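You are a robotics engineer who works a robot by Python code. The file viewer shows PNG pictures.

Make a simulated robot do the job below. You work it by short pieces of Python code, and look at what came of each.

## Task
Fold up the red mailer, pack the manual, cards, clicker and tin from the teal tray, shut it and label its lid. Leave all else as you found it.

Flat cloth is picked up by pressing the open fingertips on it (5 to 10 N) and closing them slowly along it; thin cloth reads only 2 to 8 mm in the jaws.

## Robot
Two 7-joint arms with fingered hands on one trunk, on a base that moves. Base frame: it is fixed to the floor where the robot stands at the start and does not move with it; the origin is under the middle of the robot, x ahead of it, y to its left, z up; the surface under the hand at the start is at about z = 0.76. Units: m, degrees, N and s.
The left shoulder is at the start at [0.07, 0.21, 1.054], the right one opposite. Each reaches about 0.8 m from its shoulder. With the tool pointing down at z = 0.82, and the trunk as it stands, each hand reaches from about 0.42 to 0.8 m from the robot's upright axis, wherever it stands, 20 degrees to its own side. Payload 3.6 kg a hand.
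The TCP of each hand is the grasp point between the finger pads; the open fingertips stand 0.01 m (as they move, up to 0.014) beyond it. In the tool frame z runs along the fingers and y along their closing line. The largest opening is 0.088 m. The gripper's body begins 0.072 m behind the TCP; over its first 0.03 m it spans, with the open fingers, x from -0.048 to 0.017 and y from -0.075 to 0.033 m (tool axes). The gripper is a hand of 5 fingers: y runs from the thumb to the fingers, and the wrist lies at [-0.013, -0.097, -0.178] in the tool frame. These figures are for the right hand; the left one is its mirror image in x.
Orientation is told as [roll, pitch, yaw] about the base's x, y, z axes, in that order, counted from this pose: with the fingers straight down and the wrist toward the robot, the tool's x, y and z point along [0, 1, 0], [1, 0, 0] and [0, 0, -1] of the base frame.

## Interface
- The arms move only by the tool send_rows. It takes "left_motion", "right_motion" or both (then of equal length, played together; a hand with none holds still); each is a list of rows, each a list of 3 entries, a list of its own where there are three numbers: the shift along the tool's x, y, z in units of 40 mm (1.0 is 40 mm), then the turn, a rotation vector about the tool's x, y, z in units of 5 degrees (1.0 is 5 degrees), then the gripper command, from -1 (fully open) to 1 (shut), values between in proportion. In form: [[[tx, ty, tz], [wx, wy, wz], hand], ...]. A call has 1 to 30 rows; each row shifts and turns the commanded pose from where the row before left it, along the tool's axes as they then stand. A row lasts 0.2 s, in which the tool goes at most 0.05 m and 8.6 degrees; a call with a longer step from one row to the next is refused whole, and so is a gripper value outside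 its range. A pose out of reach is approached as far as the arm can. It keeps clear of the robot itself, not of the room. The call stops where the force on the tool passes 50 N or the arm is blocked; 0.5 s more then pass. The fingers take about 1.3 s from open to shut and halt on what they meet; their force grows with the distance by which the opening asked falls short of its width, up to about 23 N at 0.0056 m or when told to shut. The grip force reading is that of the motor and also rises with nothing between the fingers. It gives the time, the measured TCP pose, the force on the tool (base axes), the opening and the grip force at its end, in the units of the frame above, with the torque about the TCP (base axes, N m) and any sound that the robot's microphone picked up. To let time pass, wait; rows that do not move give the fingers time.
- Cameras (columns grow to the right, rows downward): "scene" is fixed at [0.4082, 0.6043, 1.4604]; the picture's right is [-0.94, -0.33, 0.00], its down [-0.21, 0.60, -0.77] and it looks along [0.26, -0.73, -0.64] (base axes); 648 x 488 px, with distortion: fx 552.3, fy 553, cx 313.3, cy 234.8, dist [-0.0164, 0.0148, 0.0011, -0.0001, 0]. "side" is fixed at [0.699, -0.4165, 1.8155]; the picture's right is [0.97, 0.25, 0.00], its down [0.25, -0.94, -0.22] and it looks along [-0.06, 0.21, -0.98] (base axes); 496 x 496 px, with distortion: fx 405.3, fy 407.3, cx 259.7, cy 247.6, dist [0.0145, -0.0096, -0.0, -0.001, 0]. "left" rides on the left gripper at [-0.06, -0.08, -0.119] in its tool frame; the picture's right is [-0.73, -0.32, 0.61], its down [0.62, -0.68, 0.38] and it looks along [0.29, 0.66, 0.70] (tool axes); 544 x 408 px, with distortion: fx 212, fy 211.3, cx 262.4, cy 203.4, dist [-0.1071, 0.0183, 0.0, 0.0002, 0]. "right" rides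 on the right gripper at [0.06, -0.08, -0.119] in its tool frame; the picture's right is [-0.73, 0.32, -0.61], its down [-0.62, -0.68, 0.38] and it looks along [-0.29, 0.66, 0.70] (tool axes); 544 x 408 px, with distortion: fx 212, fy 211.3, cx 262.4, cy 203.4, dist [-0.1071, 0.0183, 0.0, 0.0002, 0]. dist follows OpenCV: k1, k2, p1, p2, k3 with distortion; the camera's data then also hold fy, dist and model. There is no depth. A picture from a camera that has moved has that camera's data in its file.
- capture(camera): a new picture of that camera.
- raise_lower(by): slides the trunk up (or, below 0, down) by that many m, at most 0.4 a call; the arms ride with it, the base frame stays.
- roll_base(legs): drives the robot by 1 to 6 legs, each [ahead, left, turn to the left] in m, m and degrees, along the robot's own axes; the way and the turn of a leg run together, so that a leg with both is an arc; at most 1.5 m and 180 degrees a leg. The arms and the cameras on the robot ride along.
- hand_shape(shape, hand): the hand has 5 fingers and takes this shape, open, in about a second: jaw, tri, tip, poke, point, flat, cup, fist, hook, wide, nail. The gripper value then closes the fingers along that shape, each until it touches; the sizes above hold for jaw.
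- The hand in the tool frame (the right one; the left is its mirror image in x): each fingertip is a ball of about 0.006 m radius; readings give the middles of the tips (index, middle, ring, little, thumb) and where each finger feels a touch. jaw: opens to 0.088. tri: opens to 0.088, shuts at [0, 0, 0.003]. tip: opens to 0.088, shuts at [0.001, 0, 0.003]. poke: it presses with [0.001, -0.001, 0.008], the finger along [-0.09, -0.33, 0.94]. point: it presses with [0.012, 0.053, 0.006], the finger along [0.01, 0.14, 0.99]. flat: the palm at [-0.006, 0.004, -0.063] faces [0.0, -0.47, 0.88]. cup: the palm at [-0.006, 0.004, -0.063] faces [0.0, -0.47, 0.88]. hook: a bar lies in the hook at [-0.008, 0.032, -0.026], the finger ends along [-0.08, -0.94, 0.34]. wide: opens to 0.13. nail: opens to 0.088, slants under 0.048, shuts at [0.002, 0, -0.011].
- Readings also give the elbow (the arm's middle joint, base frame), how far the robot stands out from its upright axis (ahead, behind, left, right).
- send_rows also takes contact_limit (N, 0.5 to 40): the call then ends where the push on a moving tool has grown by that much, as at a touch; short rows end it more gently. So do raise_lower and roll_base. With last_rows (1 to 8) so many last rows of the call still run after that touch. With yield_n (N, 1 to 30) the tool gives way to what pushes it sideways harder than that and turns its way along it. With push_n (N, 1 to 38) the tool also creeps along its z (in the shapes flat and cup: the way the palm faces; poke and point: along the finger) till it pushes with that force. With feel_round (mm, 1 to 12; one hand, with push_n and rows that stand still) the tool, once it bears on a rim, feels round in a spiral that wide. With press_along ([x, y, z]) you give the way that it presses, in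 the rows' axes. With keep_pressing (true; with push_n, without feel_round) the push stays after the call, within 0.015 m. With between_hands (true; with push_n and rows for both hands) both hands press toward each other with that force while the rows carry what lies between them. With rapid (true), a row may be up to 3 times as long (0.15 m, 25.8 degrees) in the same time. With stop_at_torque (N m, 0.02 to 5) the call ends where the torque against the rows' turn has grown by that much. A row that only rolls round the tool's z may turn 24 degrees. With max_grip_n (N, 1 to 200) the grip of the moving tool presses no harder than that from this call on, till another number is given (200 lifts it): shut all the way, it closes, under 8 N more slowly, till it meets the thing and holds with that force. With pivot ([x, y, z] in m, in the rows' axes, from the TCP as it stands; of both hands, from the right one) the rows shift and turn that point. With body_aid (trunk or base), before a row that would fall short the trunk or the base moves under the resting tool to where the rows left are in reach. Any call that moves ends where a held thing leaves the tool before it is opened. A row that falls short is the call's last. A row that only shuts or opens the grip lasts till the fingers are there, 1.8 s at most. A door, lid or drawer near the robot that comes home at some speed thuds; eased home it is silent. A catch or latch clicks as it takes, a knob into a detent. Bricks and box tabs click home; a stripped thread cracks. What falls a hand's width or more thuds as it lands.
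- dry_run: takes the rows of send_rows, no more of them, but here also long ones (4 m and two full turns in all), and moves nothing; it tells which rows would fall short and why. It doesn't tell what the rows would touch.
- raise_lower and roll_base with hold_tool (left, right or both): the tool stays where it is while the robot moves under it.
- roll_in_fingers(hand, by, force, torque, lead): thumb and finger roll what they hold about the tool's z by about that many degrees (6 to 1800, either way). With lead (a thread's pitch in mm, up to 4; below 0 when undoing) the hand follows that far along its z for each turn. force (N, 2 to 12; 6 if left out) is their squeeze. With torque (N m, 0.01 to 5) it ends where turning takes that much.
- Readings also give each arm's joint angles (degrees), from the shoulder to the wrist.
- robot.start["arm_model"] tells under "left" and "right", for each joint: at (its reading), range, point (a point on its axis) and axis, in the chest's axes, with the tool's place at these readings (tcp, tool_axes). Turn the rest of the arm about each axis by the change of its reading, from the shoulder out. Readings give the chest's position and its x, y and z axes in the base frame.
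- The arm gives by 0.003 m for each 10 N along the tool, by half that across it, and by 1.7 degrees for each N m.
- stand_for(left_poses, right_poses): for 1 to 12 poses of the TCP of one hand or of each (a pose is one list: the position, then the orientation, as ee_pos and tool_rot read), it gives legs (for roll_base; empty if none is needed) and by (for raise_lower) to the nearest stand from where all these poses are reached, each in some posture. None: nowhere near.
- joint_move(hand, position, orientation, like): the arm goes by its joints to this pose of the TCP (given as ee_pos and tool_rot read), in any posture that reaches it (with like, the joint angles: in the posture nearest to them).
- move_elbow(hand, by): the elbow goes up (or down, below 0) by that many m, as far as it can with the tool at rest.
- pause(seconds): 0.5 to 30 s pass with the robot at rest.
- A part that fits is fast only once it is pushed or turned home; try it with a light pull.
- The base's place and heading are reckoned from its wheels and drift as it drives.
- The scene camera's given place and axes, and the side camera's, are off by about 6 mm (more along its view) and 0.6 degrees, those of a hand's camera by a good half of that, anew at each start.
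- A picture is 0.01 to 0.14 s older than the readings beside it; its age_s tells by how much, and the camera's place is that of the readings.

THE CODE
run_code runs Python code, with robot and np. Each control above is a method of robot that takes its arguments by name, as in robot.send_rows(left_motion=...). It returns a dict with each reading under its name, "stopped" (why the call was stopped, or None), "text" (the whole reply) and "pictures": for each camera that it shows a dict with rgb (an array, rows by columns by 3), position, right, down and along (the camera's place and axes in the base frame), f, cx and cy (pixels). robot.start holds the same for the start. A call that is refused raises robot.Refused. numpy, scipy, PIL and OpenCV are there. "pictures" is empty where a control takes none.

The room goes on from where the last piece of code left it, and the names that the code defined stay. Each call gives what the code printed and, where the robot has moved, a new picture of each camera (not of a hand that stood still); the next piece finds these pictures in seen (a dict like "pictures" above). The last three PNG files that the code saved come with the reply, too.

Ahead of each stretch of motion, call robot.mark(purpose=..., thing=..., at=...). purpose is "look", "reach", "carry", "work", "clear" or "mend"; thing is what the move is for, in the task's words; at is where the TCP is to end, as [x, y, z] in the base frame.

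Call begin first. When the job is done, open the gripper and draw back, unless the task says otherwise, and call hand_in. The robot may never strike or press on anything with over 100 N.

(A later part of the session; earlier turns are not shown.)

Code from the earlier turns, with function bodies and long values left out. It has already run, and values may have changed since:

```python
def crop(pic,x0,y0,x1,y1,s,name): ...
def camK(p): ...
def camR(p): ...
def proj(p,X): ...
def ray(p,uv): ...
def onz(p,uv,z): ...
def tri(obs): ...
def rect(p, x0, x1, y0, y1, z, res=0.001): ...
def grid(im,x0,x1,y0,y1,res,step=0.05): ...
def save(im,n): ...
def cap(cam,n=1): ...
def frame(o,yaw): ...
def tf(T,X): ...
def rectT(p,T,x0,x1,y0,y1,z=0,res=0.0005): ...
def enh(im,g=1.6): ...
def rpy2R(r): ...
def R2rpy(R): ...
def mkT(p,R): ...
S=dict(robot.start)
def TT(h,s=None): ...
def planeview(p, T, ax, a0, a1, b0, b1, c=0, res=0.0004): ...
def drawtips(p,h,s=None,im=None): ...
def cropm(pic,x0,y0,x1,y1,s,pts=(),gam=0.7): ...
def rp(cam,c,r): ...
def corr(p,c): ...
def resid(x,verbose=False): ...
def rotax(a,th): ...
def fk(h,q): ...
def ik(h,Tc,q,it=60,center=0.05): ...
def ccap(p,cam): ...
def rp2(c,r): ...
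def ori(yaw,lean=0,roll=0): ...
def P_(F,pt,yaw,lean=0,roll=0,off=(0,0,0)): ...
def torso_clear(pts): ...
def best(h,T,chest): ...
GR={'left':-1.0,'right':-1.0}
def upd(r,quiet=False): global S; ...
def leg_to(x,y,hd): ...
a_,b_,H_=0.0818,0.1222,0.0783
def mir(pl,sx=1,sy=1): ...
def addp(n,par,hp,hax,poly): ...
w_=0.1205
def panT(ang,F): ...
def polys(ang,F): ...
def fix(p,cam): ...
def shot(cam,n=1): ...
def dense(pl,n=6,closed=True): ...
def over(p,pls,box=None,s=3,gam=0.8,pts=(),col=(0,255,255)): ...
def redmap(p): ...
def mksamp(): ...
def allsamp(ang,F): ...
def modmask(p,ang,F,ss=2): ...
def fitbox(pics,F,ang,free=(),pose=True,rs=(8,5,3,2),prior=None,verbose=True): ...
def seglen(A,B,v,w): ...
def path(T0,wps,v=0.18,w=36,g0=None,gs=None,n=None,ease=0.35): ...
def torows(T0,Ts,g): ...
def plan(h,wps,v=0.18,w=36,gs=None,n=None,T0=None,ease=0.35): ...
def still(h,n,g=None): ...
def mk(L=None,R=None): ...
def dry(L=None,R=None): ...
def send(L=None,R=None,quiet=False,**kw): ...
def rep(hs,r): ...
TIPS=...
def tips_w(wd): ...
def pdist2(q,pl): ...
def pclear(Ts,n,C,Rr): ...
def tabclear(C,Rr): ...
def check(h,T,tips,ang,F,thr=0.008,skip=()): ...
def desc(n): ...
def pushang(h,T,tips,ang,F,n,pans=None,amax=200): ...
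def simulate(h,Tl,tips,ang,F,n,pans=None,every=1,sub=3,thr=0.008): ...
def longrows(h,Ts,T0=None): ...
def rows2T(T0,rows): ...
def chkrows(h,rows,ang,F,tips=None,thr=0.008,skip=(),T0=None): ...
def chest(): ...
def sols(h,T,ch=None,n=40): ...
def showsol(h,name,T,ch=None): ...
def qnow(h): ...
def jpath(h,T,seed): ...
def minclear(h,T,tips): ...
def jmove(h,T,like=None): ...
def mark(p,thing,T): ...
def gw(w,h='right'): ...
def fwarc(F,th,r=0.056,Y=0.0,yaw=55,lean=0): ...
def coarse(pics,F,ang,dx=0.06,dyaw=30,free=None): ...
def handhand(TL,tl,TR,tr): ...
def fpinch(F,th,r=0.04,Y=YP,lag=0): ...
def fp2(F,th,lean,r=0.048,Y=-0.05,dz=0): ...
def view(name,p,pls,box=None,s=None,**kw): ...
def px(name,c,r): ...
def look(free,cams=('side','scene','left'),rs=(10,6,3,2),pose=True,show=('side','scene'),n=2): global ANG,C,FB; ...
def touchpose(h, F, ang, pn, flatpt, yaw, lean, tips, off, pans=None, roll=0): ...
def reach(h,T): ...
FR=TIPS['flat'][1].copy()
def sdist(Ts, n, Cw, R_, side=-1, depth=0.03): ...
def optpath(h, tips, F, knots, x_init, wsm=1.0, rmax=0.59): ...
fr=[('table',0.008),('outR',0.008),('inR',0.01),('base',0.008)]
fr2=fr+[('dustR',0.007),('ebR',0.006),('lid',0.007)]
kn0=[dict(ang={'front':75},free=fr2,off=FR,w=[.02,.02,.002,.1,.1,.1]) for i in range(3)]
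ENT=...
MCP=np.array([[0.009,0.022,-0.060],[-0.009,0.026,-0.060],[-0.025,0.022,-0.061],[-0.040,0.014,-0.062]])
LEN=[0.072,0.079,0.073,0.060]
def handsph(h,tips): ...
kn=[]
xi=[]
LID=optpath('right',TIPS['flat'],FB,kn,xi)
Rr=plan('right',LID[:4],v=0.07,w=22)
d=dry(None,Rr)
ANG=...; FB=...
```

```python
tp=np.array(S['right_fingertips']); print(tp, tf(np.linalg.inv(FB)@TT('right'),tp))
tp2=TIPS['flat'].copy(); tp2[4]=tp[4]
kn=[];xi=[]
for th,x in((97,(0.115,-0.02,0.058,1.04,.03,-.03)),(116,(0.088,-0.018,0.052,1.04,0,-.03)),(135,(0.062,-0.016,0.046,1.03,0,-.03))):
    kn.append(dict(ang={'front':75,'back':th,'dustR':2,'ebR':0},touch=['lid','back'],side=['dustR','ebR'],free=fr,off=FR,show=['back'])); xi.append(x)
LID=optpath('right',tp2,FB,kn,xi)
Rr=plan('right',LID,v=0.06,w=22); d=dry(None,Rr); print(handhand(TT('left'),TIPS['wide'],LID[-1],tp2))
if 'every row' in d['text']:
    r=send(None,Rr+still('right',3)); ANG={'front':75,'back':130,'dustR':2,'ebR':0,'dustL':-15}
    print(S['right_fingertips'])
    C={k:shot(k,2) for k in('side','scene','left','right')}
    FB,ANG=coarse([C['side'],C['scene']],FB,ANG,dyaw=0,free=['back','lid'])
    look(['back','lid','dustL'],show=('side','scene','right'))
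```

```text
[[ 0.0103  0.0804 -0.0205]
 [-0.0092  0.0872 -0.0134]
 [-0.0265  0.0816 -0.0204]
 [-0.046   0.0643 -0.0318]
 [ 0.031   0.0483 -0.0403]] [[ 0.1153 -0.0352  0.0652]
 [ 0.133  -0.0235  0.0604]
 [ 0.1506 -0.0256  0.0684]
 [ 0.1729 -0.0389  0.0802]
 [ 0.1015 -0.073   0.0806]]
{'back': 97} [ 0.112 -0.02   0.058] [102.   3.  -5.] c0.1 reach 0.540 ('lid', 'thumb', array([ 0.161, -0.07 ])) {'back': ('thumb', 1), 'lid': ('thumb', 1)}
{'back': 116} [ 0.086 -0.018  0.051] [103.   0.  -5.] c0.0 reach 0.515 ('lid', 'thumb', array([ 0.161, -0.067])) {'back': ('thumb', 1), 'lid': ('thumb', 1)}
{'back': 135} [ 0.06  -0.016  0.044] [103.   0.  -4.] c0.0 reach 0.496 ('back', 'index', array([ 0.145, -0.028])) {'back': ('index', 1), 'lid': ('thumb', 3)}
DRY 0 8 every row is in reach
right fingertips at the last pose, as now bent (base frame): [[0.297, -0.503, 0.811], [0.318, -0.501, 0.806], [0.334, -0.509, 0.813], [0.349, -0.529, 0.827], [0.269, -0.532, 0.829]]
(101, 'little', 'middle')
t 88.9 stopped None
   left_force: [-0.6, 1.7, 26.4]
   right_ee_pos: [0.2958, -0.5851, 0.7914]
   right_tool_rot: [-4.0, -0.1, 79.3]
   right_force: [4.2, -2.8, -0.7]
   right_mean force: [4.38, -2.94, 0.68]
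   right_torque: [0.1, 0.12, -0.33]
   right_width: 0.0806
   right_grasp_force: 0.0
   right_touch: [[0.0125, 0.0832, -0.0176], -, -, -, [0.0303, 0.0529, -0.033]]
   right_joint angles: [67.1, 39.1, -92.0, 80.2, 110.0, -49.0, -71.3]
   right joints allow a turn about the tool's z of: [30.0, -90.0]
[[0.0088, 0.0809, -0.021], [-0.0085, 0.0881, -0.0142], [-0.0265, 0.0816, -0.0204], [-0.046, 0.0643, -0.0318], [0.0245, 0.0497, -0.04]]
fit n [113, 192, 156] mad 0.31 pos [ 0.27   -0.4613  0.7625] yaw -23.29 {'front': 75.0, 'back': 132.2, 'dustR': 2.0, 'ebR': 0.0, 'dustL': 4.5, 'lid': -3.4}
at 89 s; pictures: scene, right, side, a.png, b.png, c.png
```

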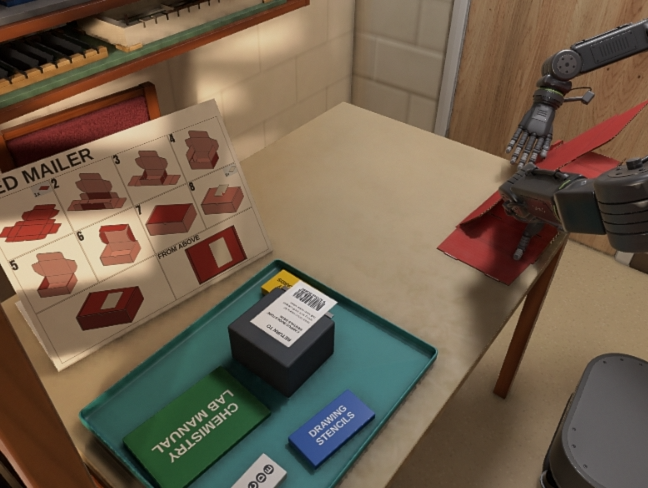

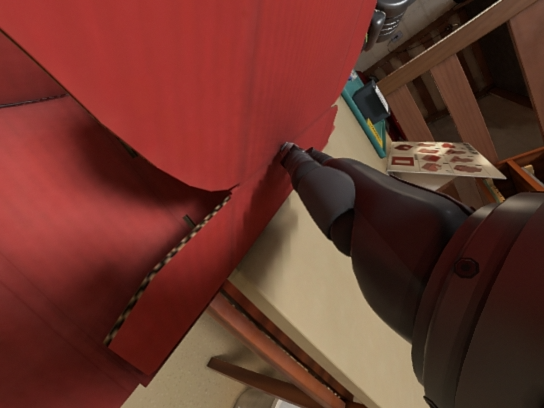

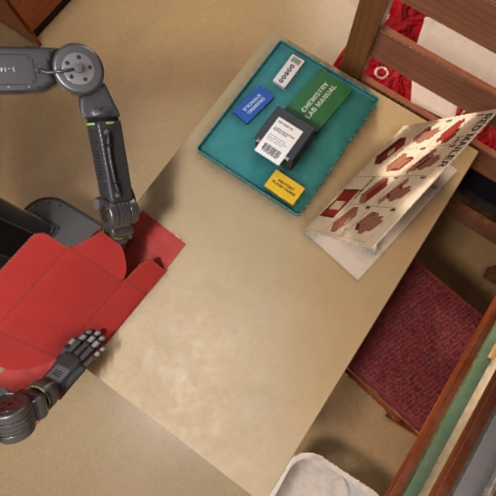

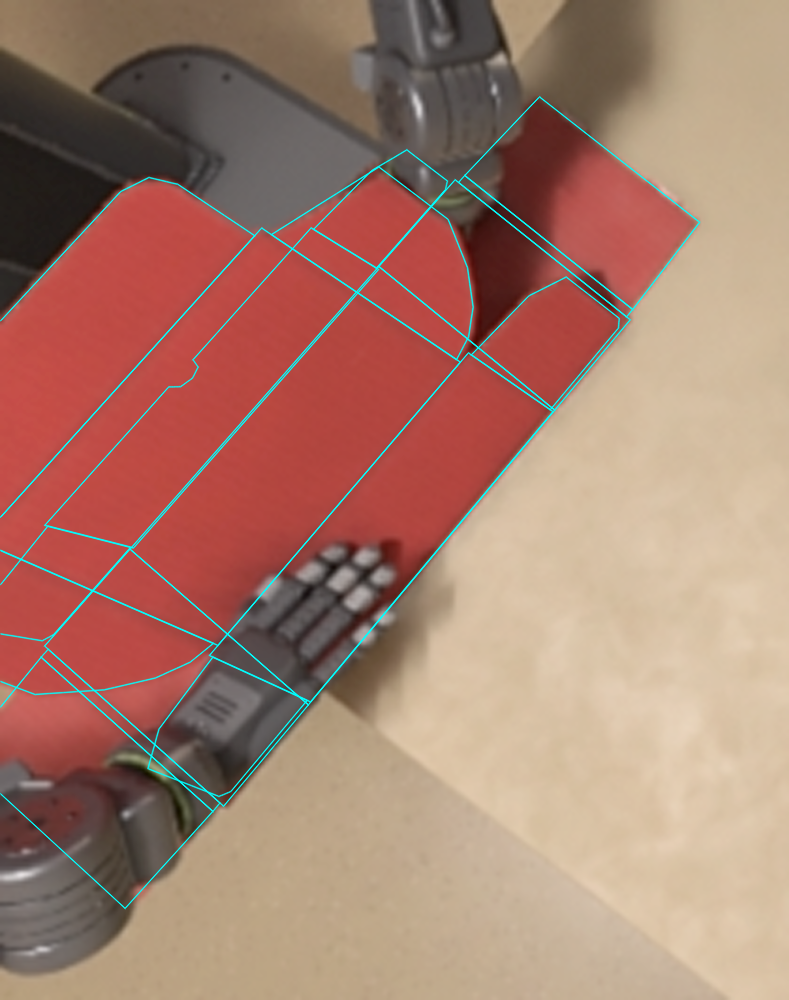

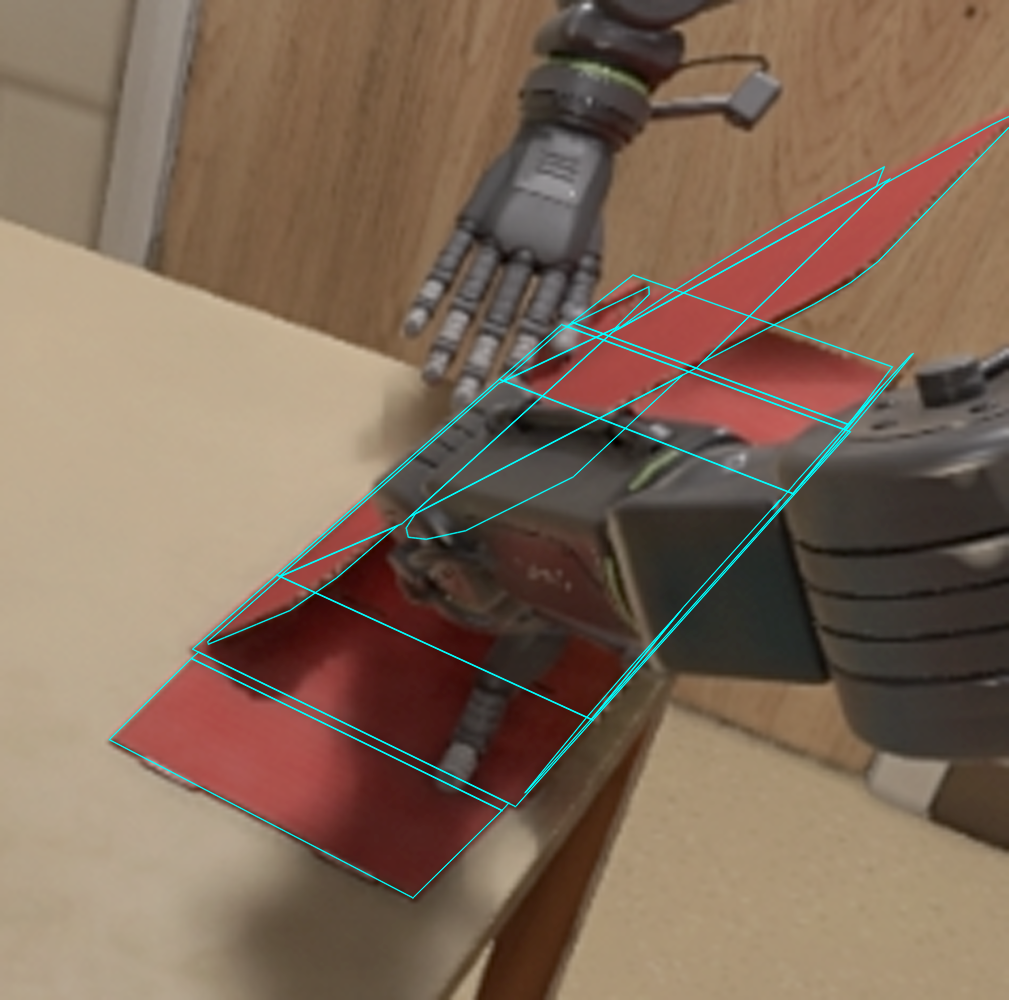

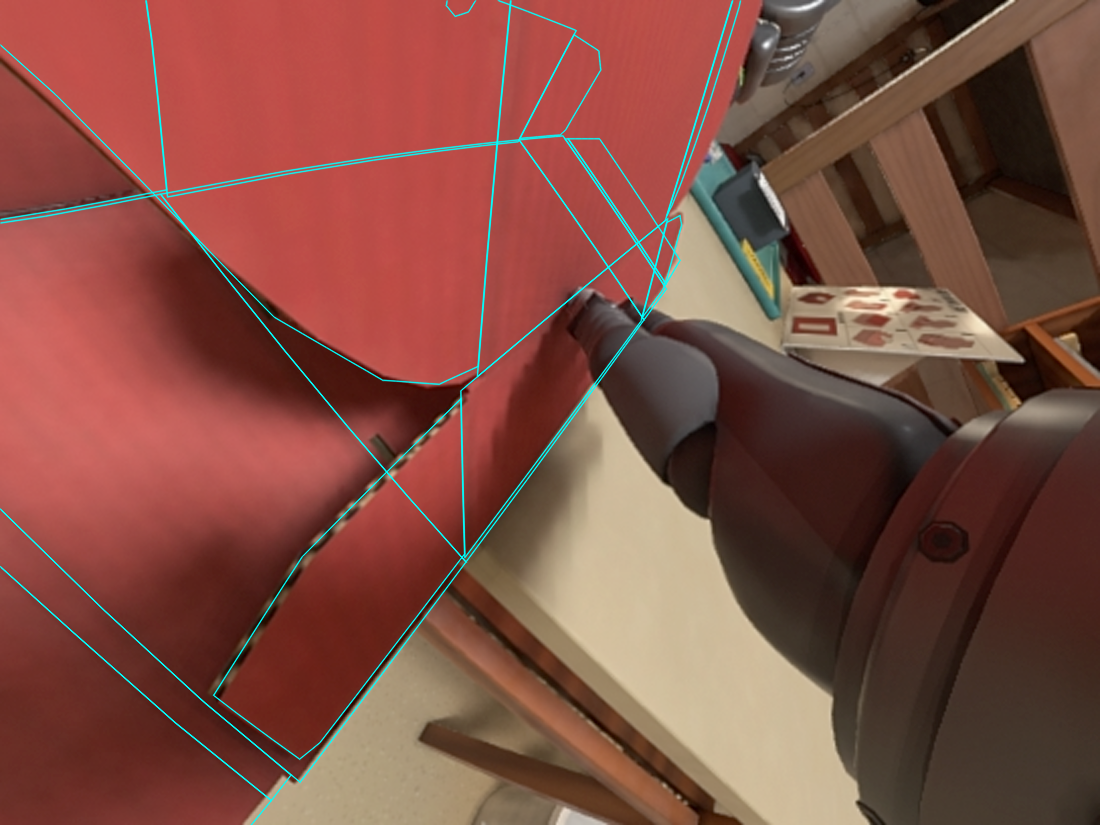

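```python
TR=TT('right'); Tn=mkT(TR[:3,3]+FB[:3,:3]@[-0.003,0,-0.011],TR[:3,:3])
r=send(None,plan('right',[Tn],v=0.02,ease=0.1)+still('right',3),contact_limit=7)
look(['back','lid','dustL'],show=('right',))
```

```text
t 90.6 stopped stopped in row 6 (right hand): the force on the tool changed by as much as was asked; the commanded pose now lies on the row's line, as far along as the tool got
   left_force: [-0.1, 2.0, 25.2]
   right_ee_pos: [0.2941, -0.5847, 0.7854]
   right_tool_rot: [-3.8, -1.4, 78.8]
   right_force: [2.6, -1.6, 4.1]
   right_mean force: [3.64, -4.06, 7.1]
   right_torque: [0.26, 0.1, -0.19]
   right_width: 0.0
   right_grasp_force: 0.0
   right_touch: [[0.0144, 0.0835, -0.0188], -, -, -, [0.0319, 0.0518, -0.0333]]
   right_joint angles: [66.4, 39.1, -92.5, 79.3, 112.1, -48.0, -73.2]
   right joints allow a turn about the tool's z of: [20.0, -80.0]
   stopped in row 6 (right hand): the force on the tool changed by as much as was asked; the commanded pose now lies on the row's line, as far along as the tool got
fit n [115, 184, 148] mad 0.46 pos [ 0.2691 -0.4612  0.7625] yaw -23.34 {'front': 75.0, 'back': 136.8, 'dustR': 2.0, 'ebR': 0.0, 'dustL': -3.7, 'lid': -7.9}
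at 91 s; pictures: scene, right, side, a.png
```

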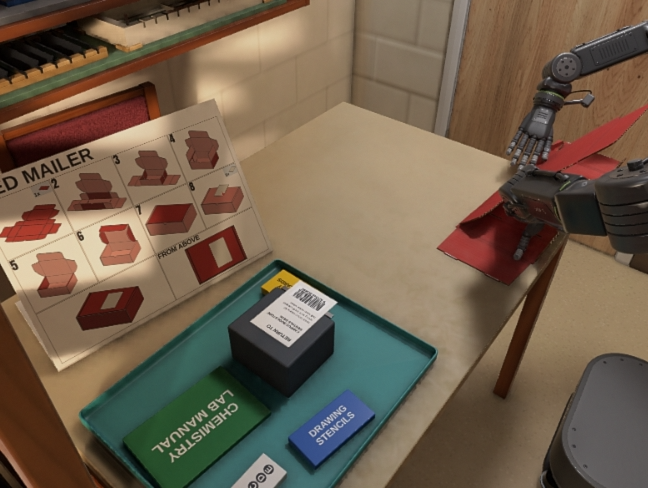

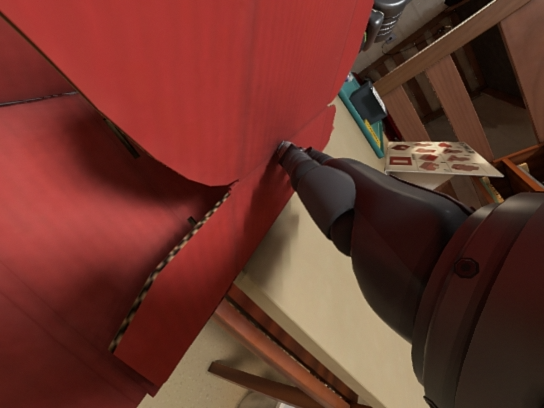

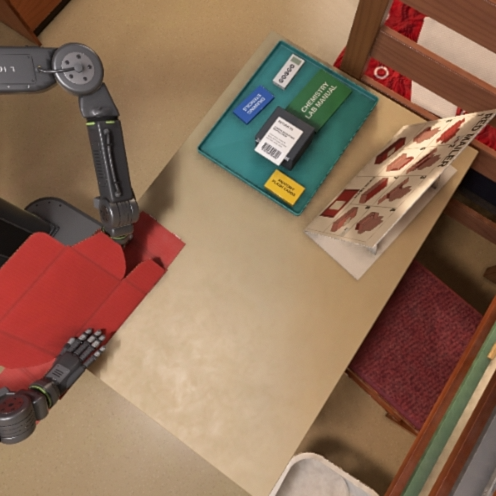

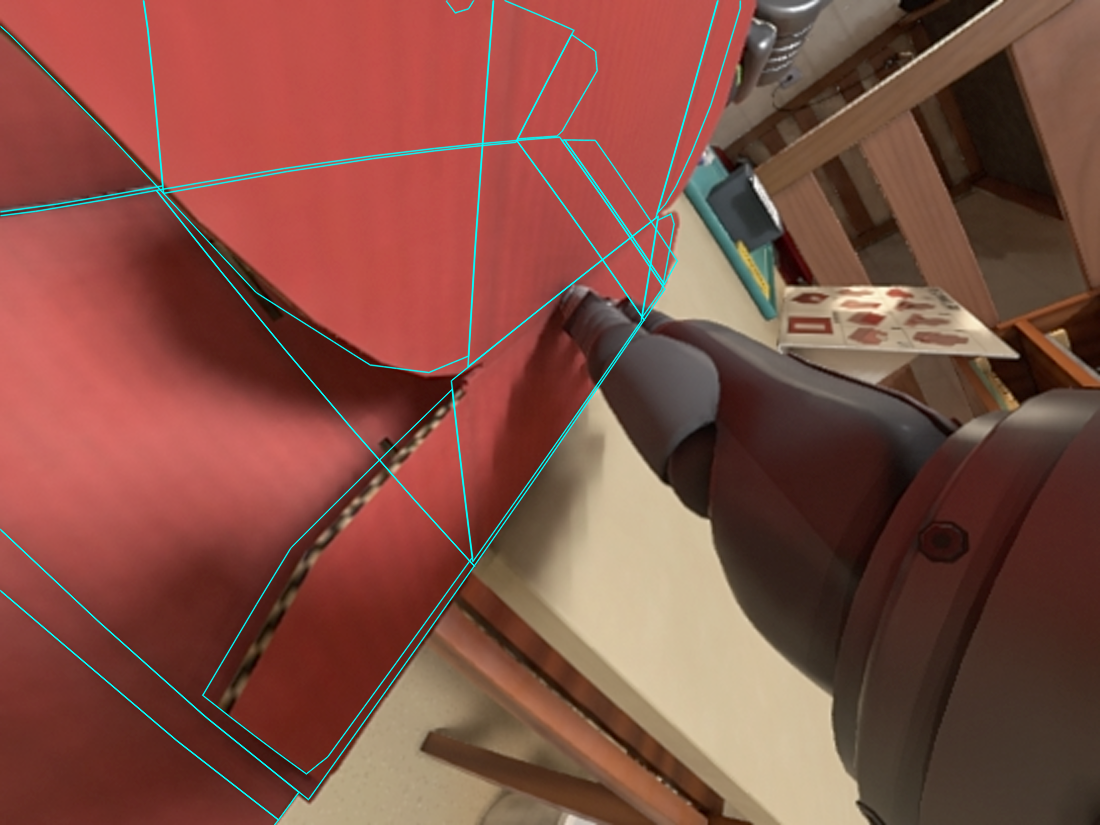

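```python
w=[P_(FB,[0.086,-0.02,0.056],103,0,-4,FR),P_(FB,[0.125,-0.03,0.064],102,2,-3,FR),P_(FB,[0.165,-0.05,0.062],98,4,0,FR),P_(FB,[0.185,-0.11,0.05],92,2,0,FR),P_(FB,[0.175,-0.16,0.042],92,0,0,FR)]
for T in w[2:]: print(round(reach('right',T),3),check('right',T,TIPS['flat'],{'back':68,'front':75},FB,0.01),check('right',T,TIPS['wide'],{'back':68,'front':75},FB,0.01))
Rr=plan('right',w,v=[0.06,0.07,0.08,0.1,0.1],w=25); d=dry(None,Rr)
if 'every row' in d['text']:
    mark('clear','red mailer back wall',w[-1])
    r=send(None,Rr); ANG={'front':75,'back':70,'dustR':3}
    C={k:shot(k,2) for k in('side','scene','left','right')}
    FB,ANG=coarse([C['side'],C['scene']],FB,ANG,dyaw=0,free=['back','lid'])
    look(['back','lid','dustL','dustR','ebR','front','tuck'],show=('side','scene','right'))
```

```text
0.588 {'back': ('thumb', 6), 'lid': ('thumb', -6), 'dustR': ('thumb', -3)} {'dustR': ('ring0', 8)}
0.591 {} {}
0.587 {} {}
DRY 0 16 every row is in reach
right fingertips at the last pose, as now bent (base frame): [[0.344, -0.677, 0.813], [0.365, -0.679, 0.804], [0.38, -0.69, 0.811], [0.392, -0.712, 0.823], [0.318, -0.701, 0.83]]
t 94.3 stopped None
   left_force: [-0.3, 0.8, 25.6]
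   right_ee_pos: [0.3249, -0.7579, 0.7916]
   right_tool_rot: [-0.4, 0.6, 68.8]
   right_force: [-0.3, -0.3, 0.4]
   right_torque: [-0.01, -0.01, 0.03]
   right_width: 0.0807
   right_grasp_force: 0.1
   right_joint angles: [66.3, 34.5, -82.9, 39.2, 121.4, -68.7, -94.5]
   right joints allow a turn about the tool's z of: [40.0, -10.0]
fit n [175, 230, 168] mad 0.40 pos [ 0.2711 -0.4615  0.7625] yaw -23.10 {'front': 74.4, 'back': 59.8, 'dustR': 6.9, 'lid': 2.3, 'dustL': -0.8, 'ebR': -0.6, 'tuck': -0.6}
at 94 s; pictures: scene, right, side, a.png, b.png, c.png
```

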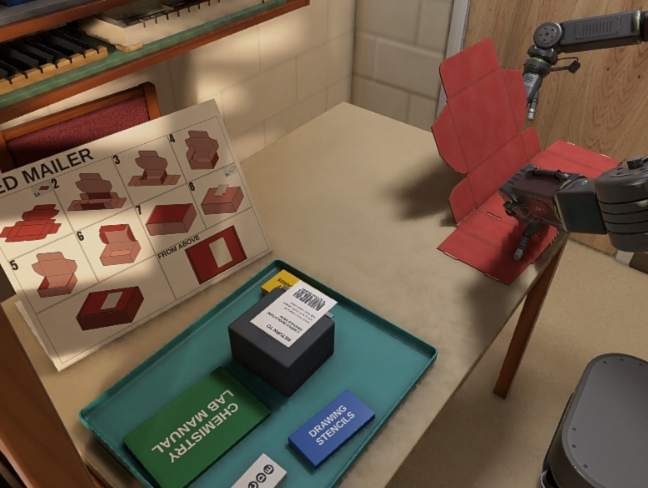

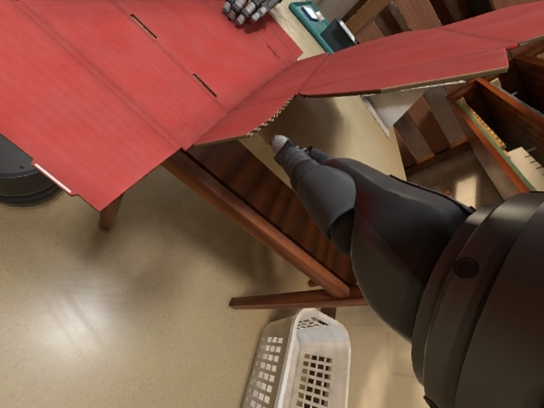

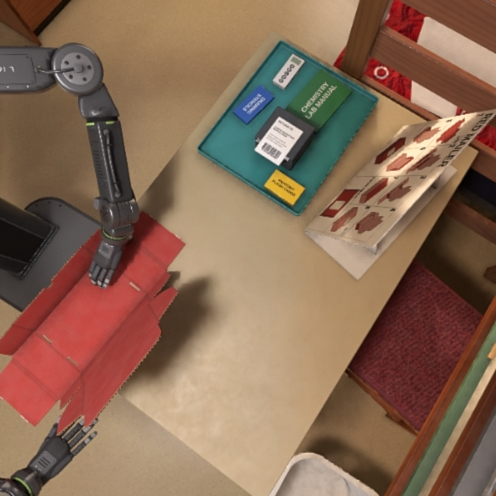

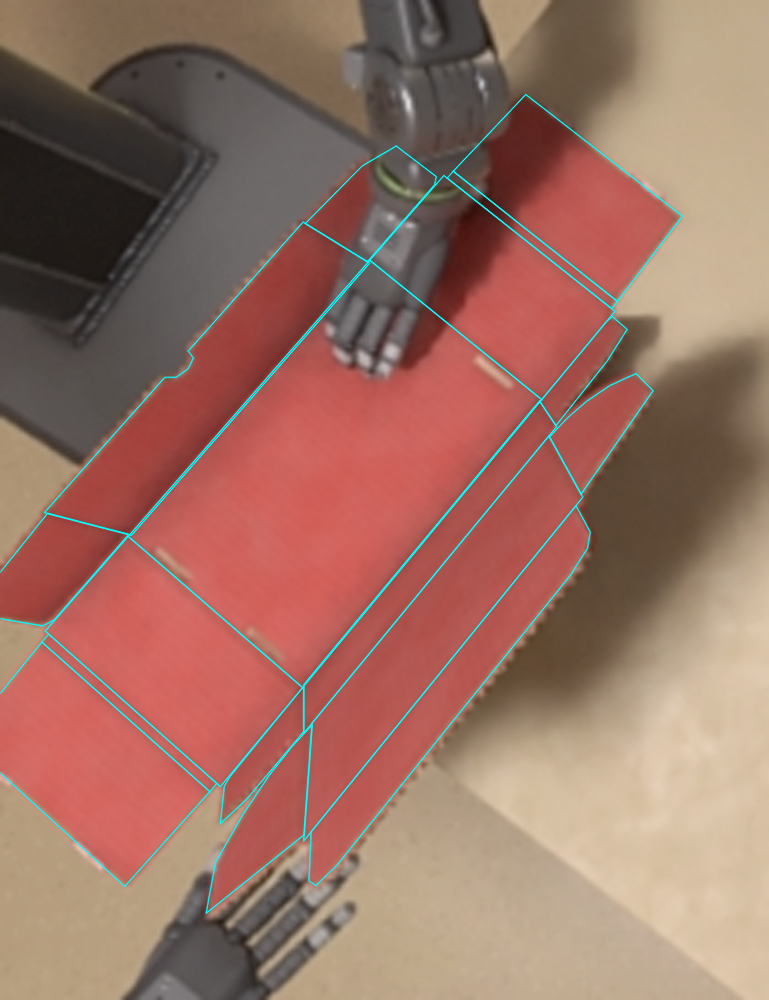

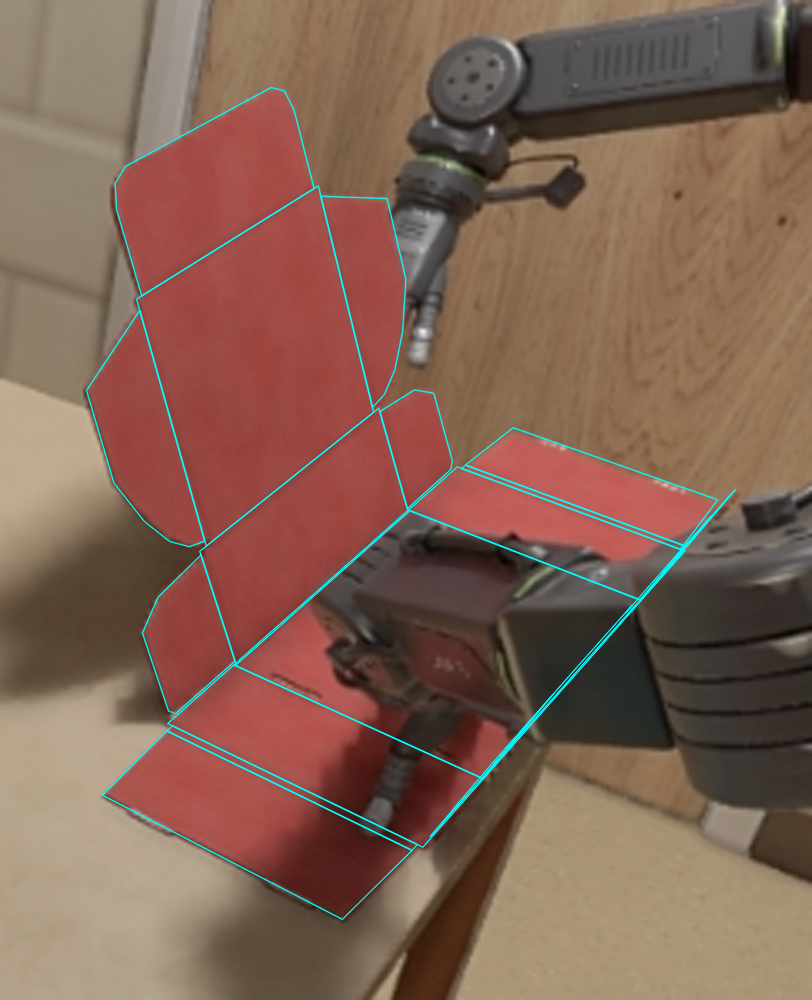

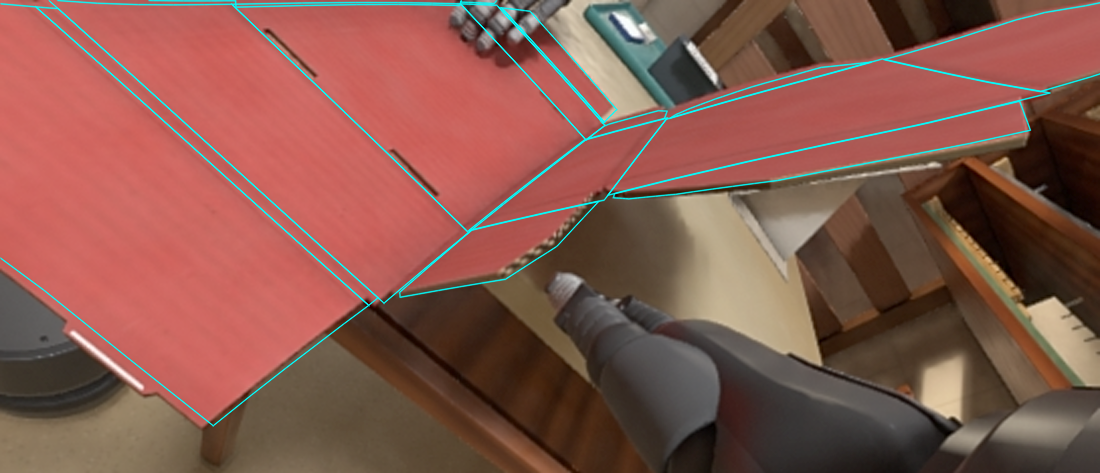

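```python
def earsim(th0,ph0,mu,kw=0.16,ke=0.065,outer=90,verbose=True):
    # coordinates: x inward from the wall's crease, y inward from the outer wall's mid-plane, z up
    edge=np.concatenate([np.linspace([0.004,0.0754],[0.0525,0.0717],8),np.linspace([0.0525,0.0717],[0.077,0.0596],5)[1:],[[0.077,0.005]]])
    def pts(q):
        th,ph=q; u=np.array([-np.cos(th),0,np.sin(th)]); n=np.array([np.sin(th),0,np.cos(th)]); e=np.array([0,-np.cos(ph),0])+n*np.sin(ph)
        return np.array([0,0.003,0])+edge[:,1:2]*u+edge[:,0:1]*e+[0,-0.001,0]
    q=np.radians([th0,90.]); stick={}; K=3000.; out=[]
    from scipy.optimize import minimize
    prevP=None; Nn=np.zeros(len(edge)); anchor=None
    for psi in np.arange(0,181,2.):
        a1=np.radians(psi/2); a2=np.radians(psi); O1=np.array([0,0.0793]); d1=np.array([np.sin(a1),np.cos(a1)]); O2=O1+0.006*d1; d2=np.array([np.sin(a2),np.cos(a2)])
        def local(P):
            r=P[:,1:]-O2; al=r@d2; pe=r@np.array([d2[1],-d2[0]]); r1=P[:,1:]-O1; pe1=r1@np.array([d1[1],-d1[0]])
            pen=np.maximum(0.00125-pe,0.00125-pe1)*(P[:,0]>0.0035); pen[-1]=-1
            return np.c_[P[:,0],al],np.maximum(pen,0)
        if anchor is None: anchor=local(pts(q))[0]
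        for it in range(4):
            def E(x):
                P=pts(x); t,pen=local(P); sl=np.sqrt(((t-anchor)**2).sum(1)+1e-11)
                return (0.5*kw*(x[0]-np.radians(th0))**2+0.5*ke*(x[1]-np.radians(ph0))**2+0.5*K*(pen**2).sum()+(mu*Nn*sl).sum()+0.5*K*(np.minimum(P[:,1]-0.00125,0)**2*(P[:,0]>0)*(P[:,2]<0.08)).sum()+0.5*K*min(P[-1,2]-0.00125,0)**2)*1e3
            q=minimize(E,q,method='Nelder-Mead',options=dict(xatol=1e-5,fatol=1e-6,initial_simplex=[q,q+[.01,0],q+[0,.01]])).x
            Nn=0.5*Nn+0.5*K*local(pts(q))[1]
        anchor=local(pts(q))[0]; out.append((psi,*np.degrees(q),Nn.sum()))
    o=np.array(out); print('th0',th0,'ph0',ph0,'mu',mu,'max ear %.0f'%o[:,2].max(),'max N %.1f'%o[:,3].max(),[tuple(int(v) for v in r) for r in o[15::15]])
for th0 in(60,75):
    for ph0 in(50,75):
        for mu in(0.4,0.7): earsim(th0,ph0,mu)
```

```text
th0 60 ph0 50 mu 0.4 max ear 110 max N 184.7 [(30, 60, 92, 1), (60, 61, 98, 3), (90, 66, 107, 37), (120, 76, 96, 22), (150, 77, 93, 11), (180, 79, 89, 14)]
th0 60 ph0 50 mu 0.7 max ear 108 max N 264.2 [(30, 60, 92, 1), (60, 61, 98, 8), (90, 61, 100, 92), (120, 62, 104, 203), (150, 65, 95, 119), (180, 66, 97, 143)]
th0 60 ph0 75 mu 0.4 max ear 114 max N 189.8 [(30, 60, 92, 0), (60, 61, 99, 1), (90, 67, 110, 27), (120, 77, 100, 43), (150, 78, 93, 5), (180, 79, 89, 9)]
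th0 60 ph0 75 mu 0.7 max ear 110 max N 286.8 [(30, 60, 92, 0), (60, 61, 98, 4), (90, 61, 101, 89), (120, 62, 105, 210), (150, 66, 95, 114), (180, 67, 96, 137)]
th0 75 ph0 50 mu 0.4 max ear 94 max N 8.8 [(30, 75, 89, 1), (60, 75, 90, 1), (90, 76, 91, 2), (120, 76, 93, 3), (150, 77, 93, 8), (180, 80, 89, 5)]
th0 75 ph0 50 mu 0.7 max ear 94 max N 36.2 [(30, 75, 89, 1), (60, 75, 90, 2), (90, 75, 91, 6), (120, 75, 92, 11), (150, 75, 93, 25), (180, 76, 92, 36)]
th0 75 ph0 75 mu 0.4 max ear 94 max N 9.6 [(30, 75, 90, 0), (60, 75, 91, 0), (90, 76, 92, 0), (120, 76, 93, 2), (150, 77, 93, 8), (180, 80, 89, 8)]
th0 75 ph0 75 mu 0.7 max ear 94 max N 33.2 [(30, 75, 90, 0), (60, 75, 91, 0), (90, 75, 91, 3), (120, 75, 93, 7), (150, 76, 93, 23), (180, 76, 92, 33)]
at 94 s; pictures: none, as the robot has not moved
```

```python
def earknots(F,ear,wall,base,specs,off,sgn,s=0.06,hh=0.03,extra=()):
    kn=[];xi=[]
    for ph,th,yw,ln in specs:
        a=dict(base); a[wall]=th; a[ear]=ph
        p=tf(np.linalg.inv(F)@panT(a,F)[ear],[(a_+hh)*(1 if wall=='back' else -1),sgn*(w_+s),-0.012])
        sd='R' if sgn<0 else 'L'
        free=[('table',0.008),('out'+sd,0.008),('in'+sd,0.008),('base',0.008),('back',0.003),('front',0.003),('lid',0.004),('dust'+sd,0.004)]+[(e,0.004) for e in('ef'+sd,'eb'+sd) if e!=ear]+list(extra)
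        kn.append(dict(ang=a,touch=[ear],free=free,off=off,show=[ear],w=[.008,.008,.008,.1,.08,.08])); xi.append((*p,yw/100,ln/100,0))
    return kn,xi
WR=TIPS['wide'][1].copy(); WL=WR*[-1,1,1]
A0_={'front':75,'back':60,'lid':2,'dustR':5}
kn,xi=earknots(FB,'ebR','back',A0_,[(0,60,98,0),(25,68,96,0),(55,68,92,0),(90,61,78,0),(110,57,66,0),(125,54,56,0)],WR,-1)
EB=optpath('right',TIPS['wide'],FB,kn,xi)
A1_=dict(A0_,ebR=66)
kn,xi=earknots(FB,'efR','front',A1_,[(0,75,58,0),(25,81,62,0),(55,81,72,0),(90,75,88,0),(110,72,100,0),(125,70,108,0)],WR,-1)
EF=optpath('right',TIPS['wide'],FB,kn,xi)
TR1=[P_(FB,[0.02,-0.15,0.056],62,0,0,WR),P_(FB,[-0.03,-0.215,0.05],62,0,0,WR),P_(FB,[-0.10,-0.235,0.04],62,0,0,WR),P_(FB,[-0.135,-0.205,0.034],60,0,0,WR)]
for T in TR1: print(check('right',T,TIPS['wide'],A1_,FB,0.01))
dry(None,longrows('right',EB+TR1+EF));
```

```text
{'ebR': 0} [ 0.117 -0.19   0.013] [102.   6.   0.] c2.4 reach 0.590 ('ebR', 'index', array([ 0.119, -0.204])) {'ebR': ('index', 0)}
{'ebR': 25} [ 0.085 -0.184  0.03 ] [100.   2.   1.] c0.6 reach 0.539 ('ebR', 'index', array([ 0.118, -0.197])) {'ebR': ('index', 0)}
{'ebR': 55} [ 0.055 -0.166  0.042] [93.  0. -0.] c0.1 reach 0.480 ('ebR', 'index', array([ 0.108, -0.192])) {'ebR': ('index', 0)}
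{'ebR': 90} [ 0.044 -0.13   0.054] [78. -0. -0.] c0.0 reach 0.420 ('ebR', 'index', array([ 0.106, -0.193])) {'ebR': ('index', 1)}
{'ebR': 110} [ 0.048 -0.108  0.056] [65. -0. -0.] c0.1 reach 0.390 ('ebR', 'index', array([ 0.106, -0.193])) {'ebR': ('index', 1)}
{'ebR': 125} [ 0.056 -0.092  0.055] [56.  0.  0.] c0.1 reach 0.378 ('ebR', 'middle', array([ 0.112, -0.18 ])) {'ebR': ('middle', 1)}
{'efR': 0} [-0.107 -0.182  0.023] [55.  2. -1.] c0.6 reach 0.283 ('efR', 'ring', array([-0.122, -0.196])) {'efR': ('ring', 0)}
{'efR': 25} [-0.075 -0.181  0.03 ] [61.  0.  0.] c0.1 reach 0.308 ('efR', 'ring', array([-0.111, -0.193])) {'efR': ('ring', 0)}
{'efR': 55} [-0.044 -0.164  0.035] [72. -0. -0.] c0.0 reach 0.348 ('efR', 'ring', array([-0.111, -0.195])) {'efR': ('ring', 1)}
{'efR': 90} [-0.032 -0.128  0.044] [88.  0. -0.] c0.1 reach 0.386 ('efR', 'middle', array([-0.112, -0.181])) {'efR': ('middle', 1)}
{'efR': 110} [-0.034 -0.109  0.046] [99. -0. -0.] c0.0 reach 0.409 ('efR', 'index', array([-0.117, -0.168])) {'efR': ('index', 1)}
{'efR': 125} [-0.04  -0.095  0.046] [108.  -0.  -0.] c0.0 reach 0.424 ('efR', 'index', array([-0.117, -0.168])) {'efR': ('index', 1)}
{'ebR': ('ring', -1)}
{}
{}
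{}
DRY 0 16 every row is in reach
right fingertips at the last pose, as now bent (base frame): [[0.179, -0.521, 0.818], [0.198, -0.516, 0.811], [0.216, -0.522, 0.818], [0.233, -0.541, 0.83], [0.152, -0.551, 0.838]]
at 94 s; pictures: scene, side
```

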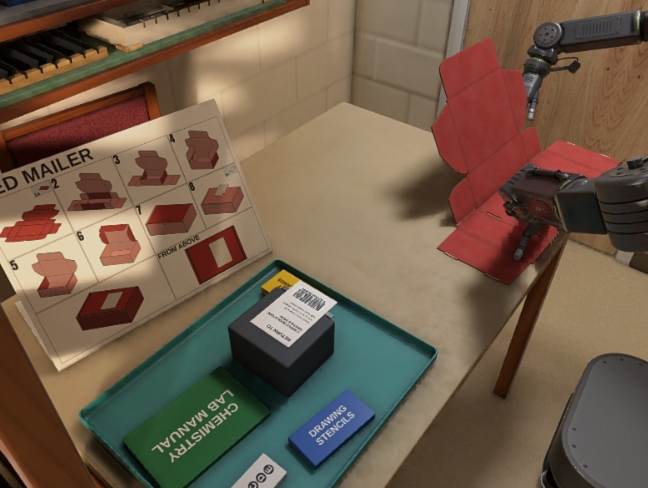

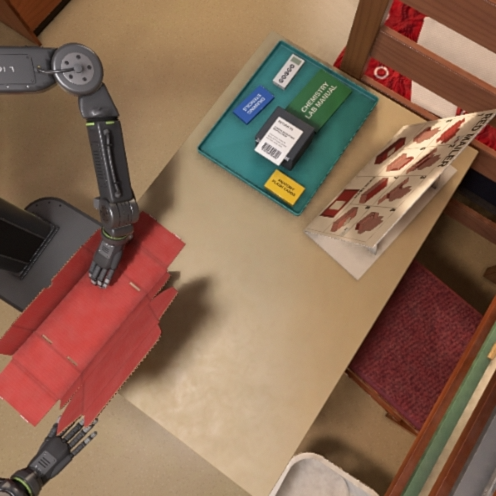

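```python
kn,xi=earknots(FB,'ebR','back',A0_,[(0,66,100,2),(25,72,100,0),(55,70,95,0),(90,61,80,0),(110,57,66,0),(125,54,56,0)],WR,-1,s=0.052,hh=0.03)
EB=optpath('right',TIPS['wide'],FB,kn,xi)
mark('work','red mailer right back ear',EB[-1])
r=upd(robot.hand_shape(shape='wide',hand='right'),True); GR['right']=-1.0
w0=P_(FB,[0.145,-0.175,0.028],96,1,0,WR); print(check('right',w0,TIPS['wide'],A0_,FB,0.01))
Rr=plan('right',[w0]+EB,v=[0.09]+[0.07]*6,w=30); d=dry(None,Rr)
if 'every row' in d['text']:
    r=send(None,Rr+still('right',2)); ANG.update(ebR=122,back=56)
    look(['back','lid','ebR'],show=('scene','left','right'))
```

```text
{'ebR': 0} [ 0.122 -0.172  0.014] [103.   2.   3.] c3.3 reach 0.590 ('ebR', 'indexP', array([ 0.138, -0.194])) {'ebR': ('indexP', 0)}
{'ebR': 25} [ 0.086 -0.175  0.029] [103.   2.   1.] c0.4 reach 0.546 ('ebR', 'index', array([ 0.109, -0.182])) {'ebR': ('indexP', 0)}
{'ebR': 55} [ 0.059 -0.161  0.039] [96.  0. -0.] c0.1 reach 0.492 ('ebR', 'index', array([ 0.108, -0.185])) {'ebR': ('index', 0)}
{'ebR': 90} [ 0.051 -0.13   0.05 ] [79. -0. -0.] c0.0 reach 0.433 ('ebR', 'index', array([ 0.106, -0.185])) {'ebR': ('index', 1)}
{'ebR': 110} [ 0.055 -0.111  0.052] [65. -0. -0.] c0.1 reach 0.398 ('ebR', 'index', array([ 0.106, -0.185])) {'ebR': ('index', 1)}
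{'ebR': 125} [ 0.061 -0.097  0.051] [56.  0.  0.] c0.1 reach 0.384 ('ebR', 'middle', array([ 0.112, -0.172])) {'ebR': ('middle', 1)}
{'ebR': ('index', 10)}
DRY 0 18 every row is in reach
right fingertips at the last pose, as now bent (base frame): [[0.282, -0.562, 0.815], [0.29, -0.574, 0.814], [0.298, -0.585, 0.817], [0.301, -0.602, 0.835], [0.166, -0.641, 0.814]]
t 99.5 stopped None
   left_force: [-1.0, 1.2, 23.9]
   right_ee_pos: [0.2262, -0.604, 0.8044]
   right_tool_rot: [0.1, 0.1, 33.1]
   right_force: [0.0, -0.3, 0.3]
   right_mean force: [-0.64, -0.79, 0.23]
   right_torque: [0.0, -0.04, 0.03]
   right_width: 0.1298
   right_grasp_force: 0.0
   right_touch: [[0.0083, 0.0769, -0.0096], -, -, -, -]
   right_joint angles: [63.7, 58.0, -94.7, 112.6, 55.6, -35.1, 16.2]
   right joints allow a turn about the tool's z of: [60.0, -180.0]
fit n [204, 234, 162] mad 0.44 pos [ 0.2712 -0.4614  0.7625] yaw -23.00 {'front': 74.4, 'back': 56.3, 'dustR': 6.9, 'lid': 0.8, 'dustL': -0.8, 'ebR': 129.0, 'tuck': -0.6}
at 100 s; pictures: scene, right, side, a.png, b.png, c.png
```

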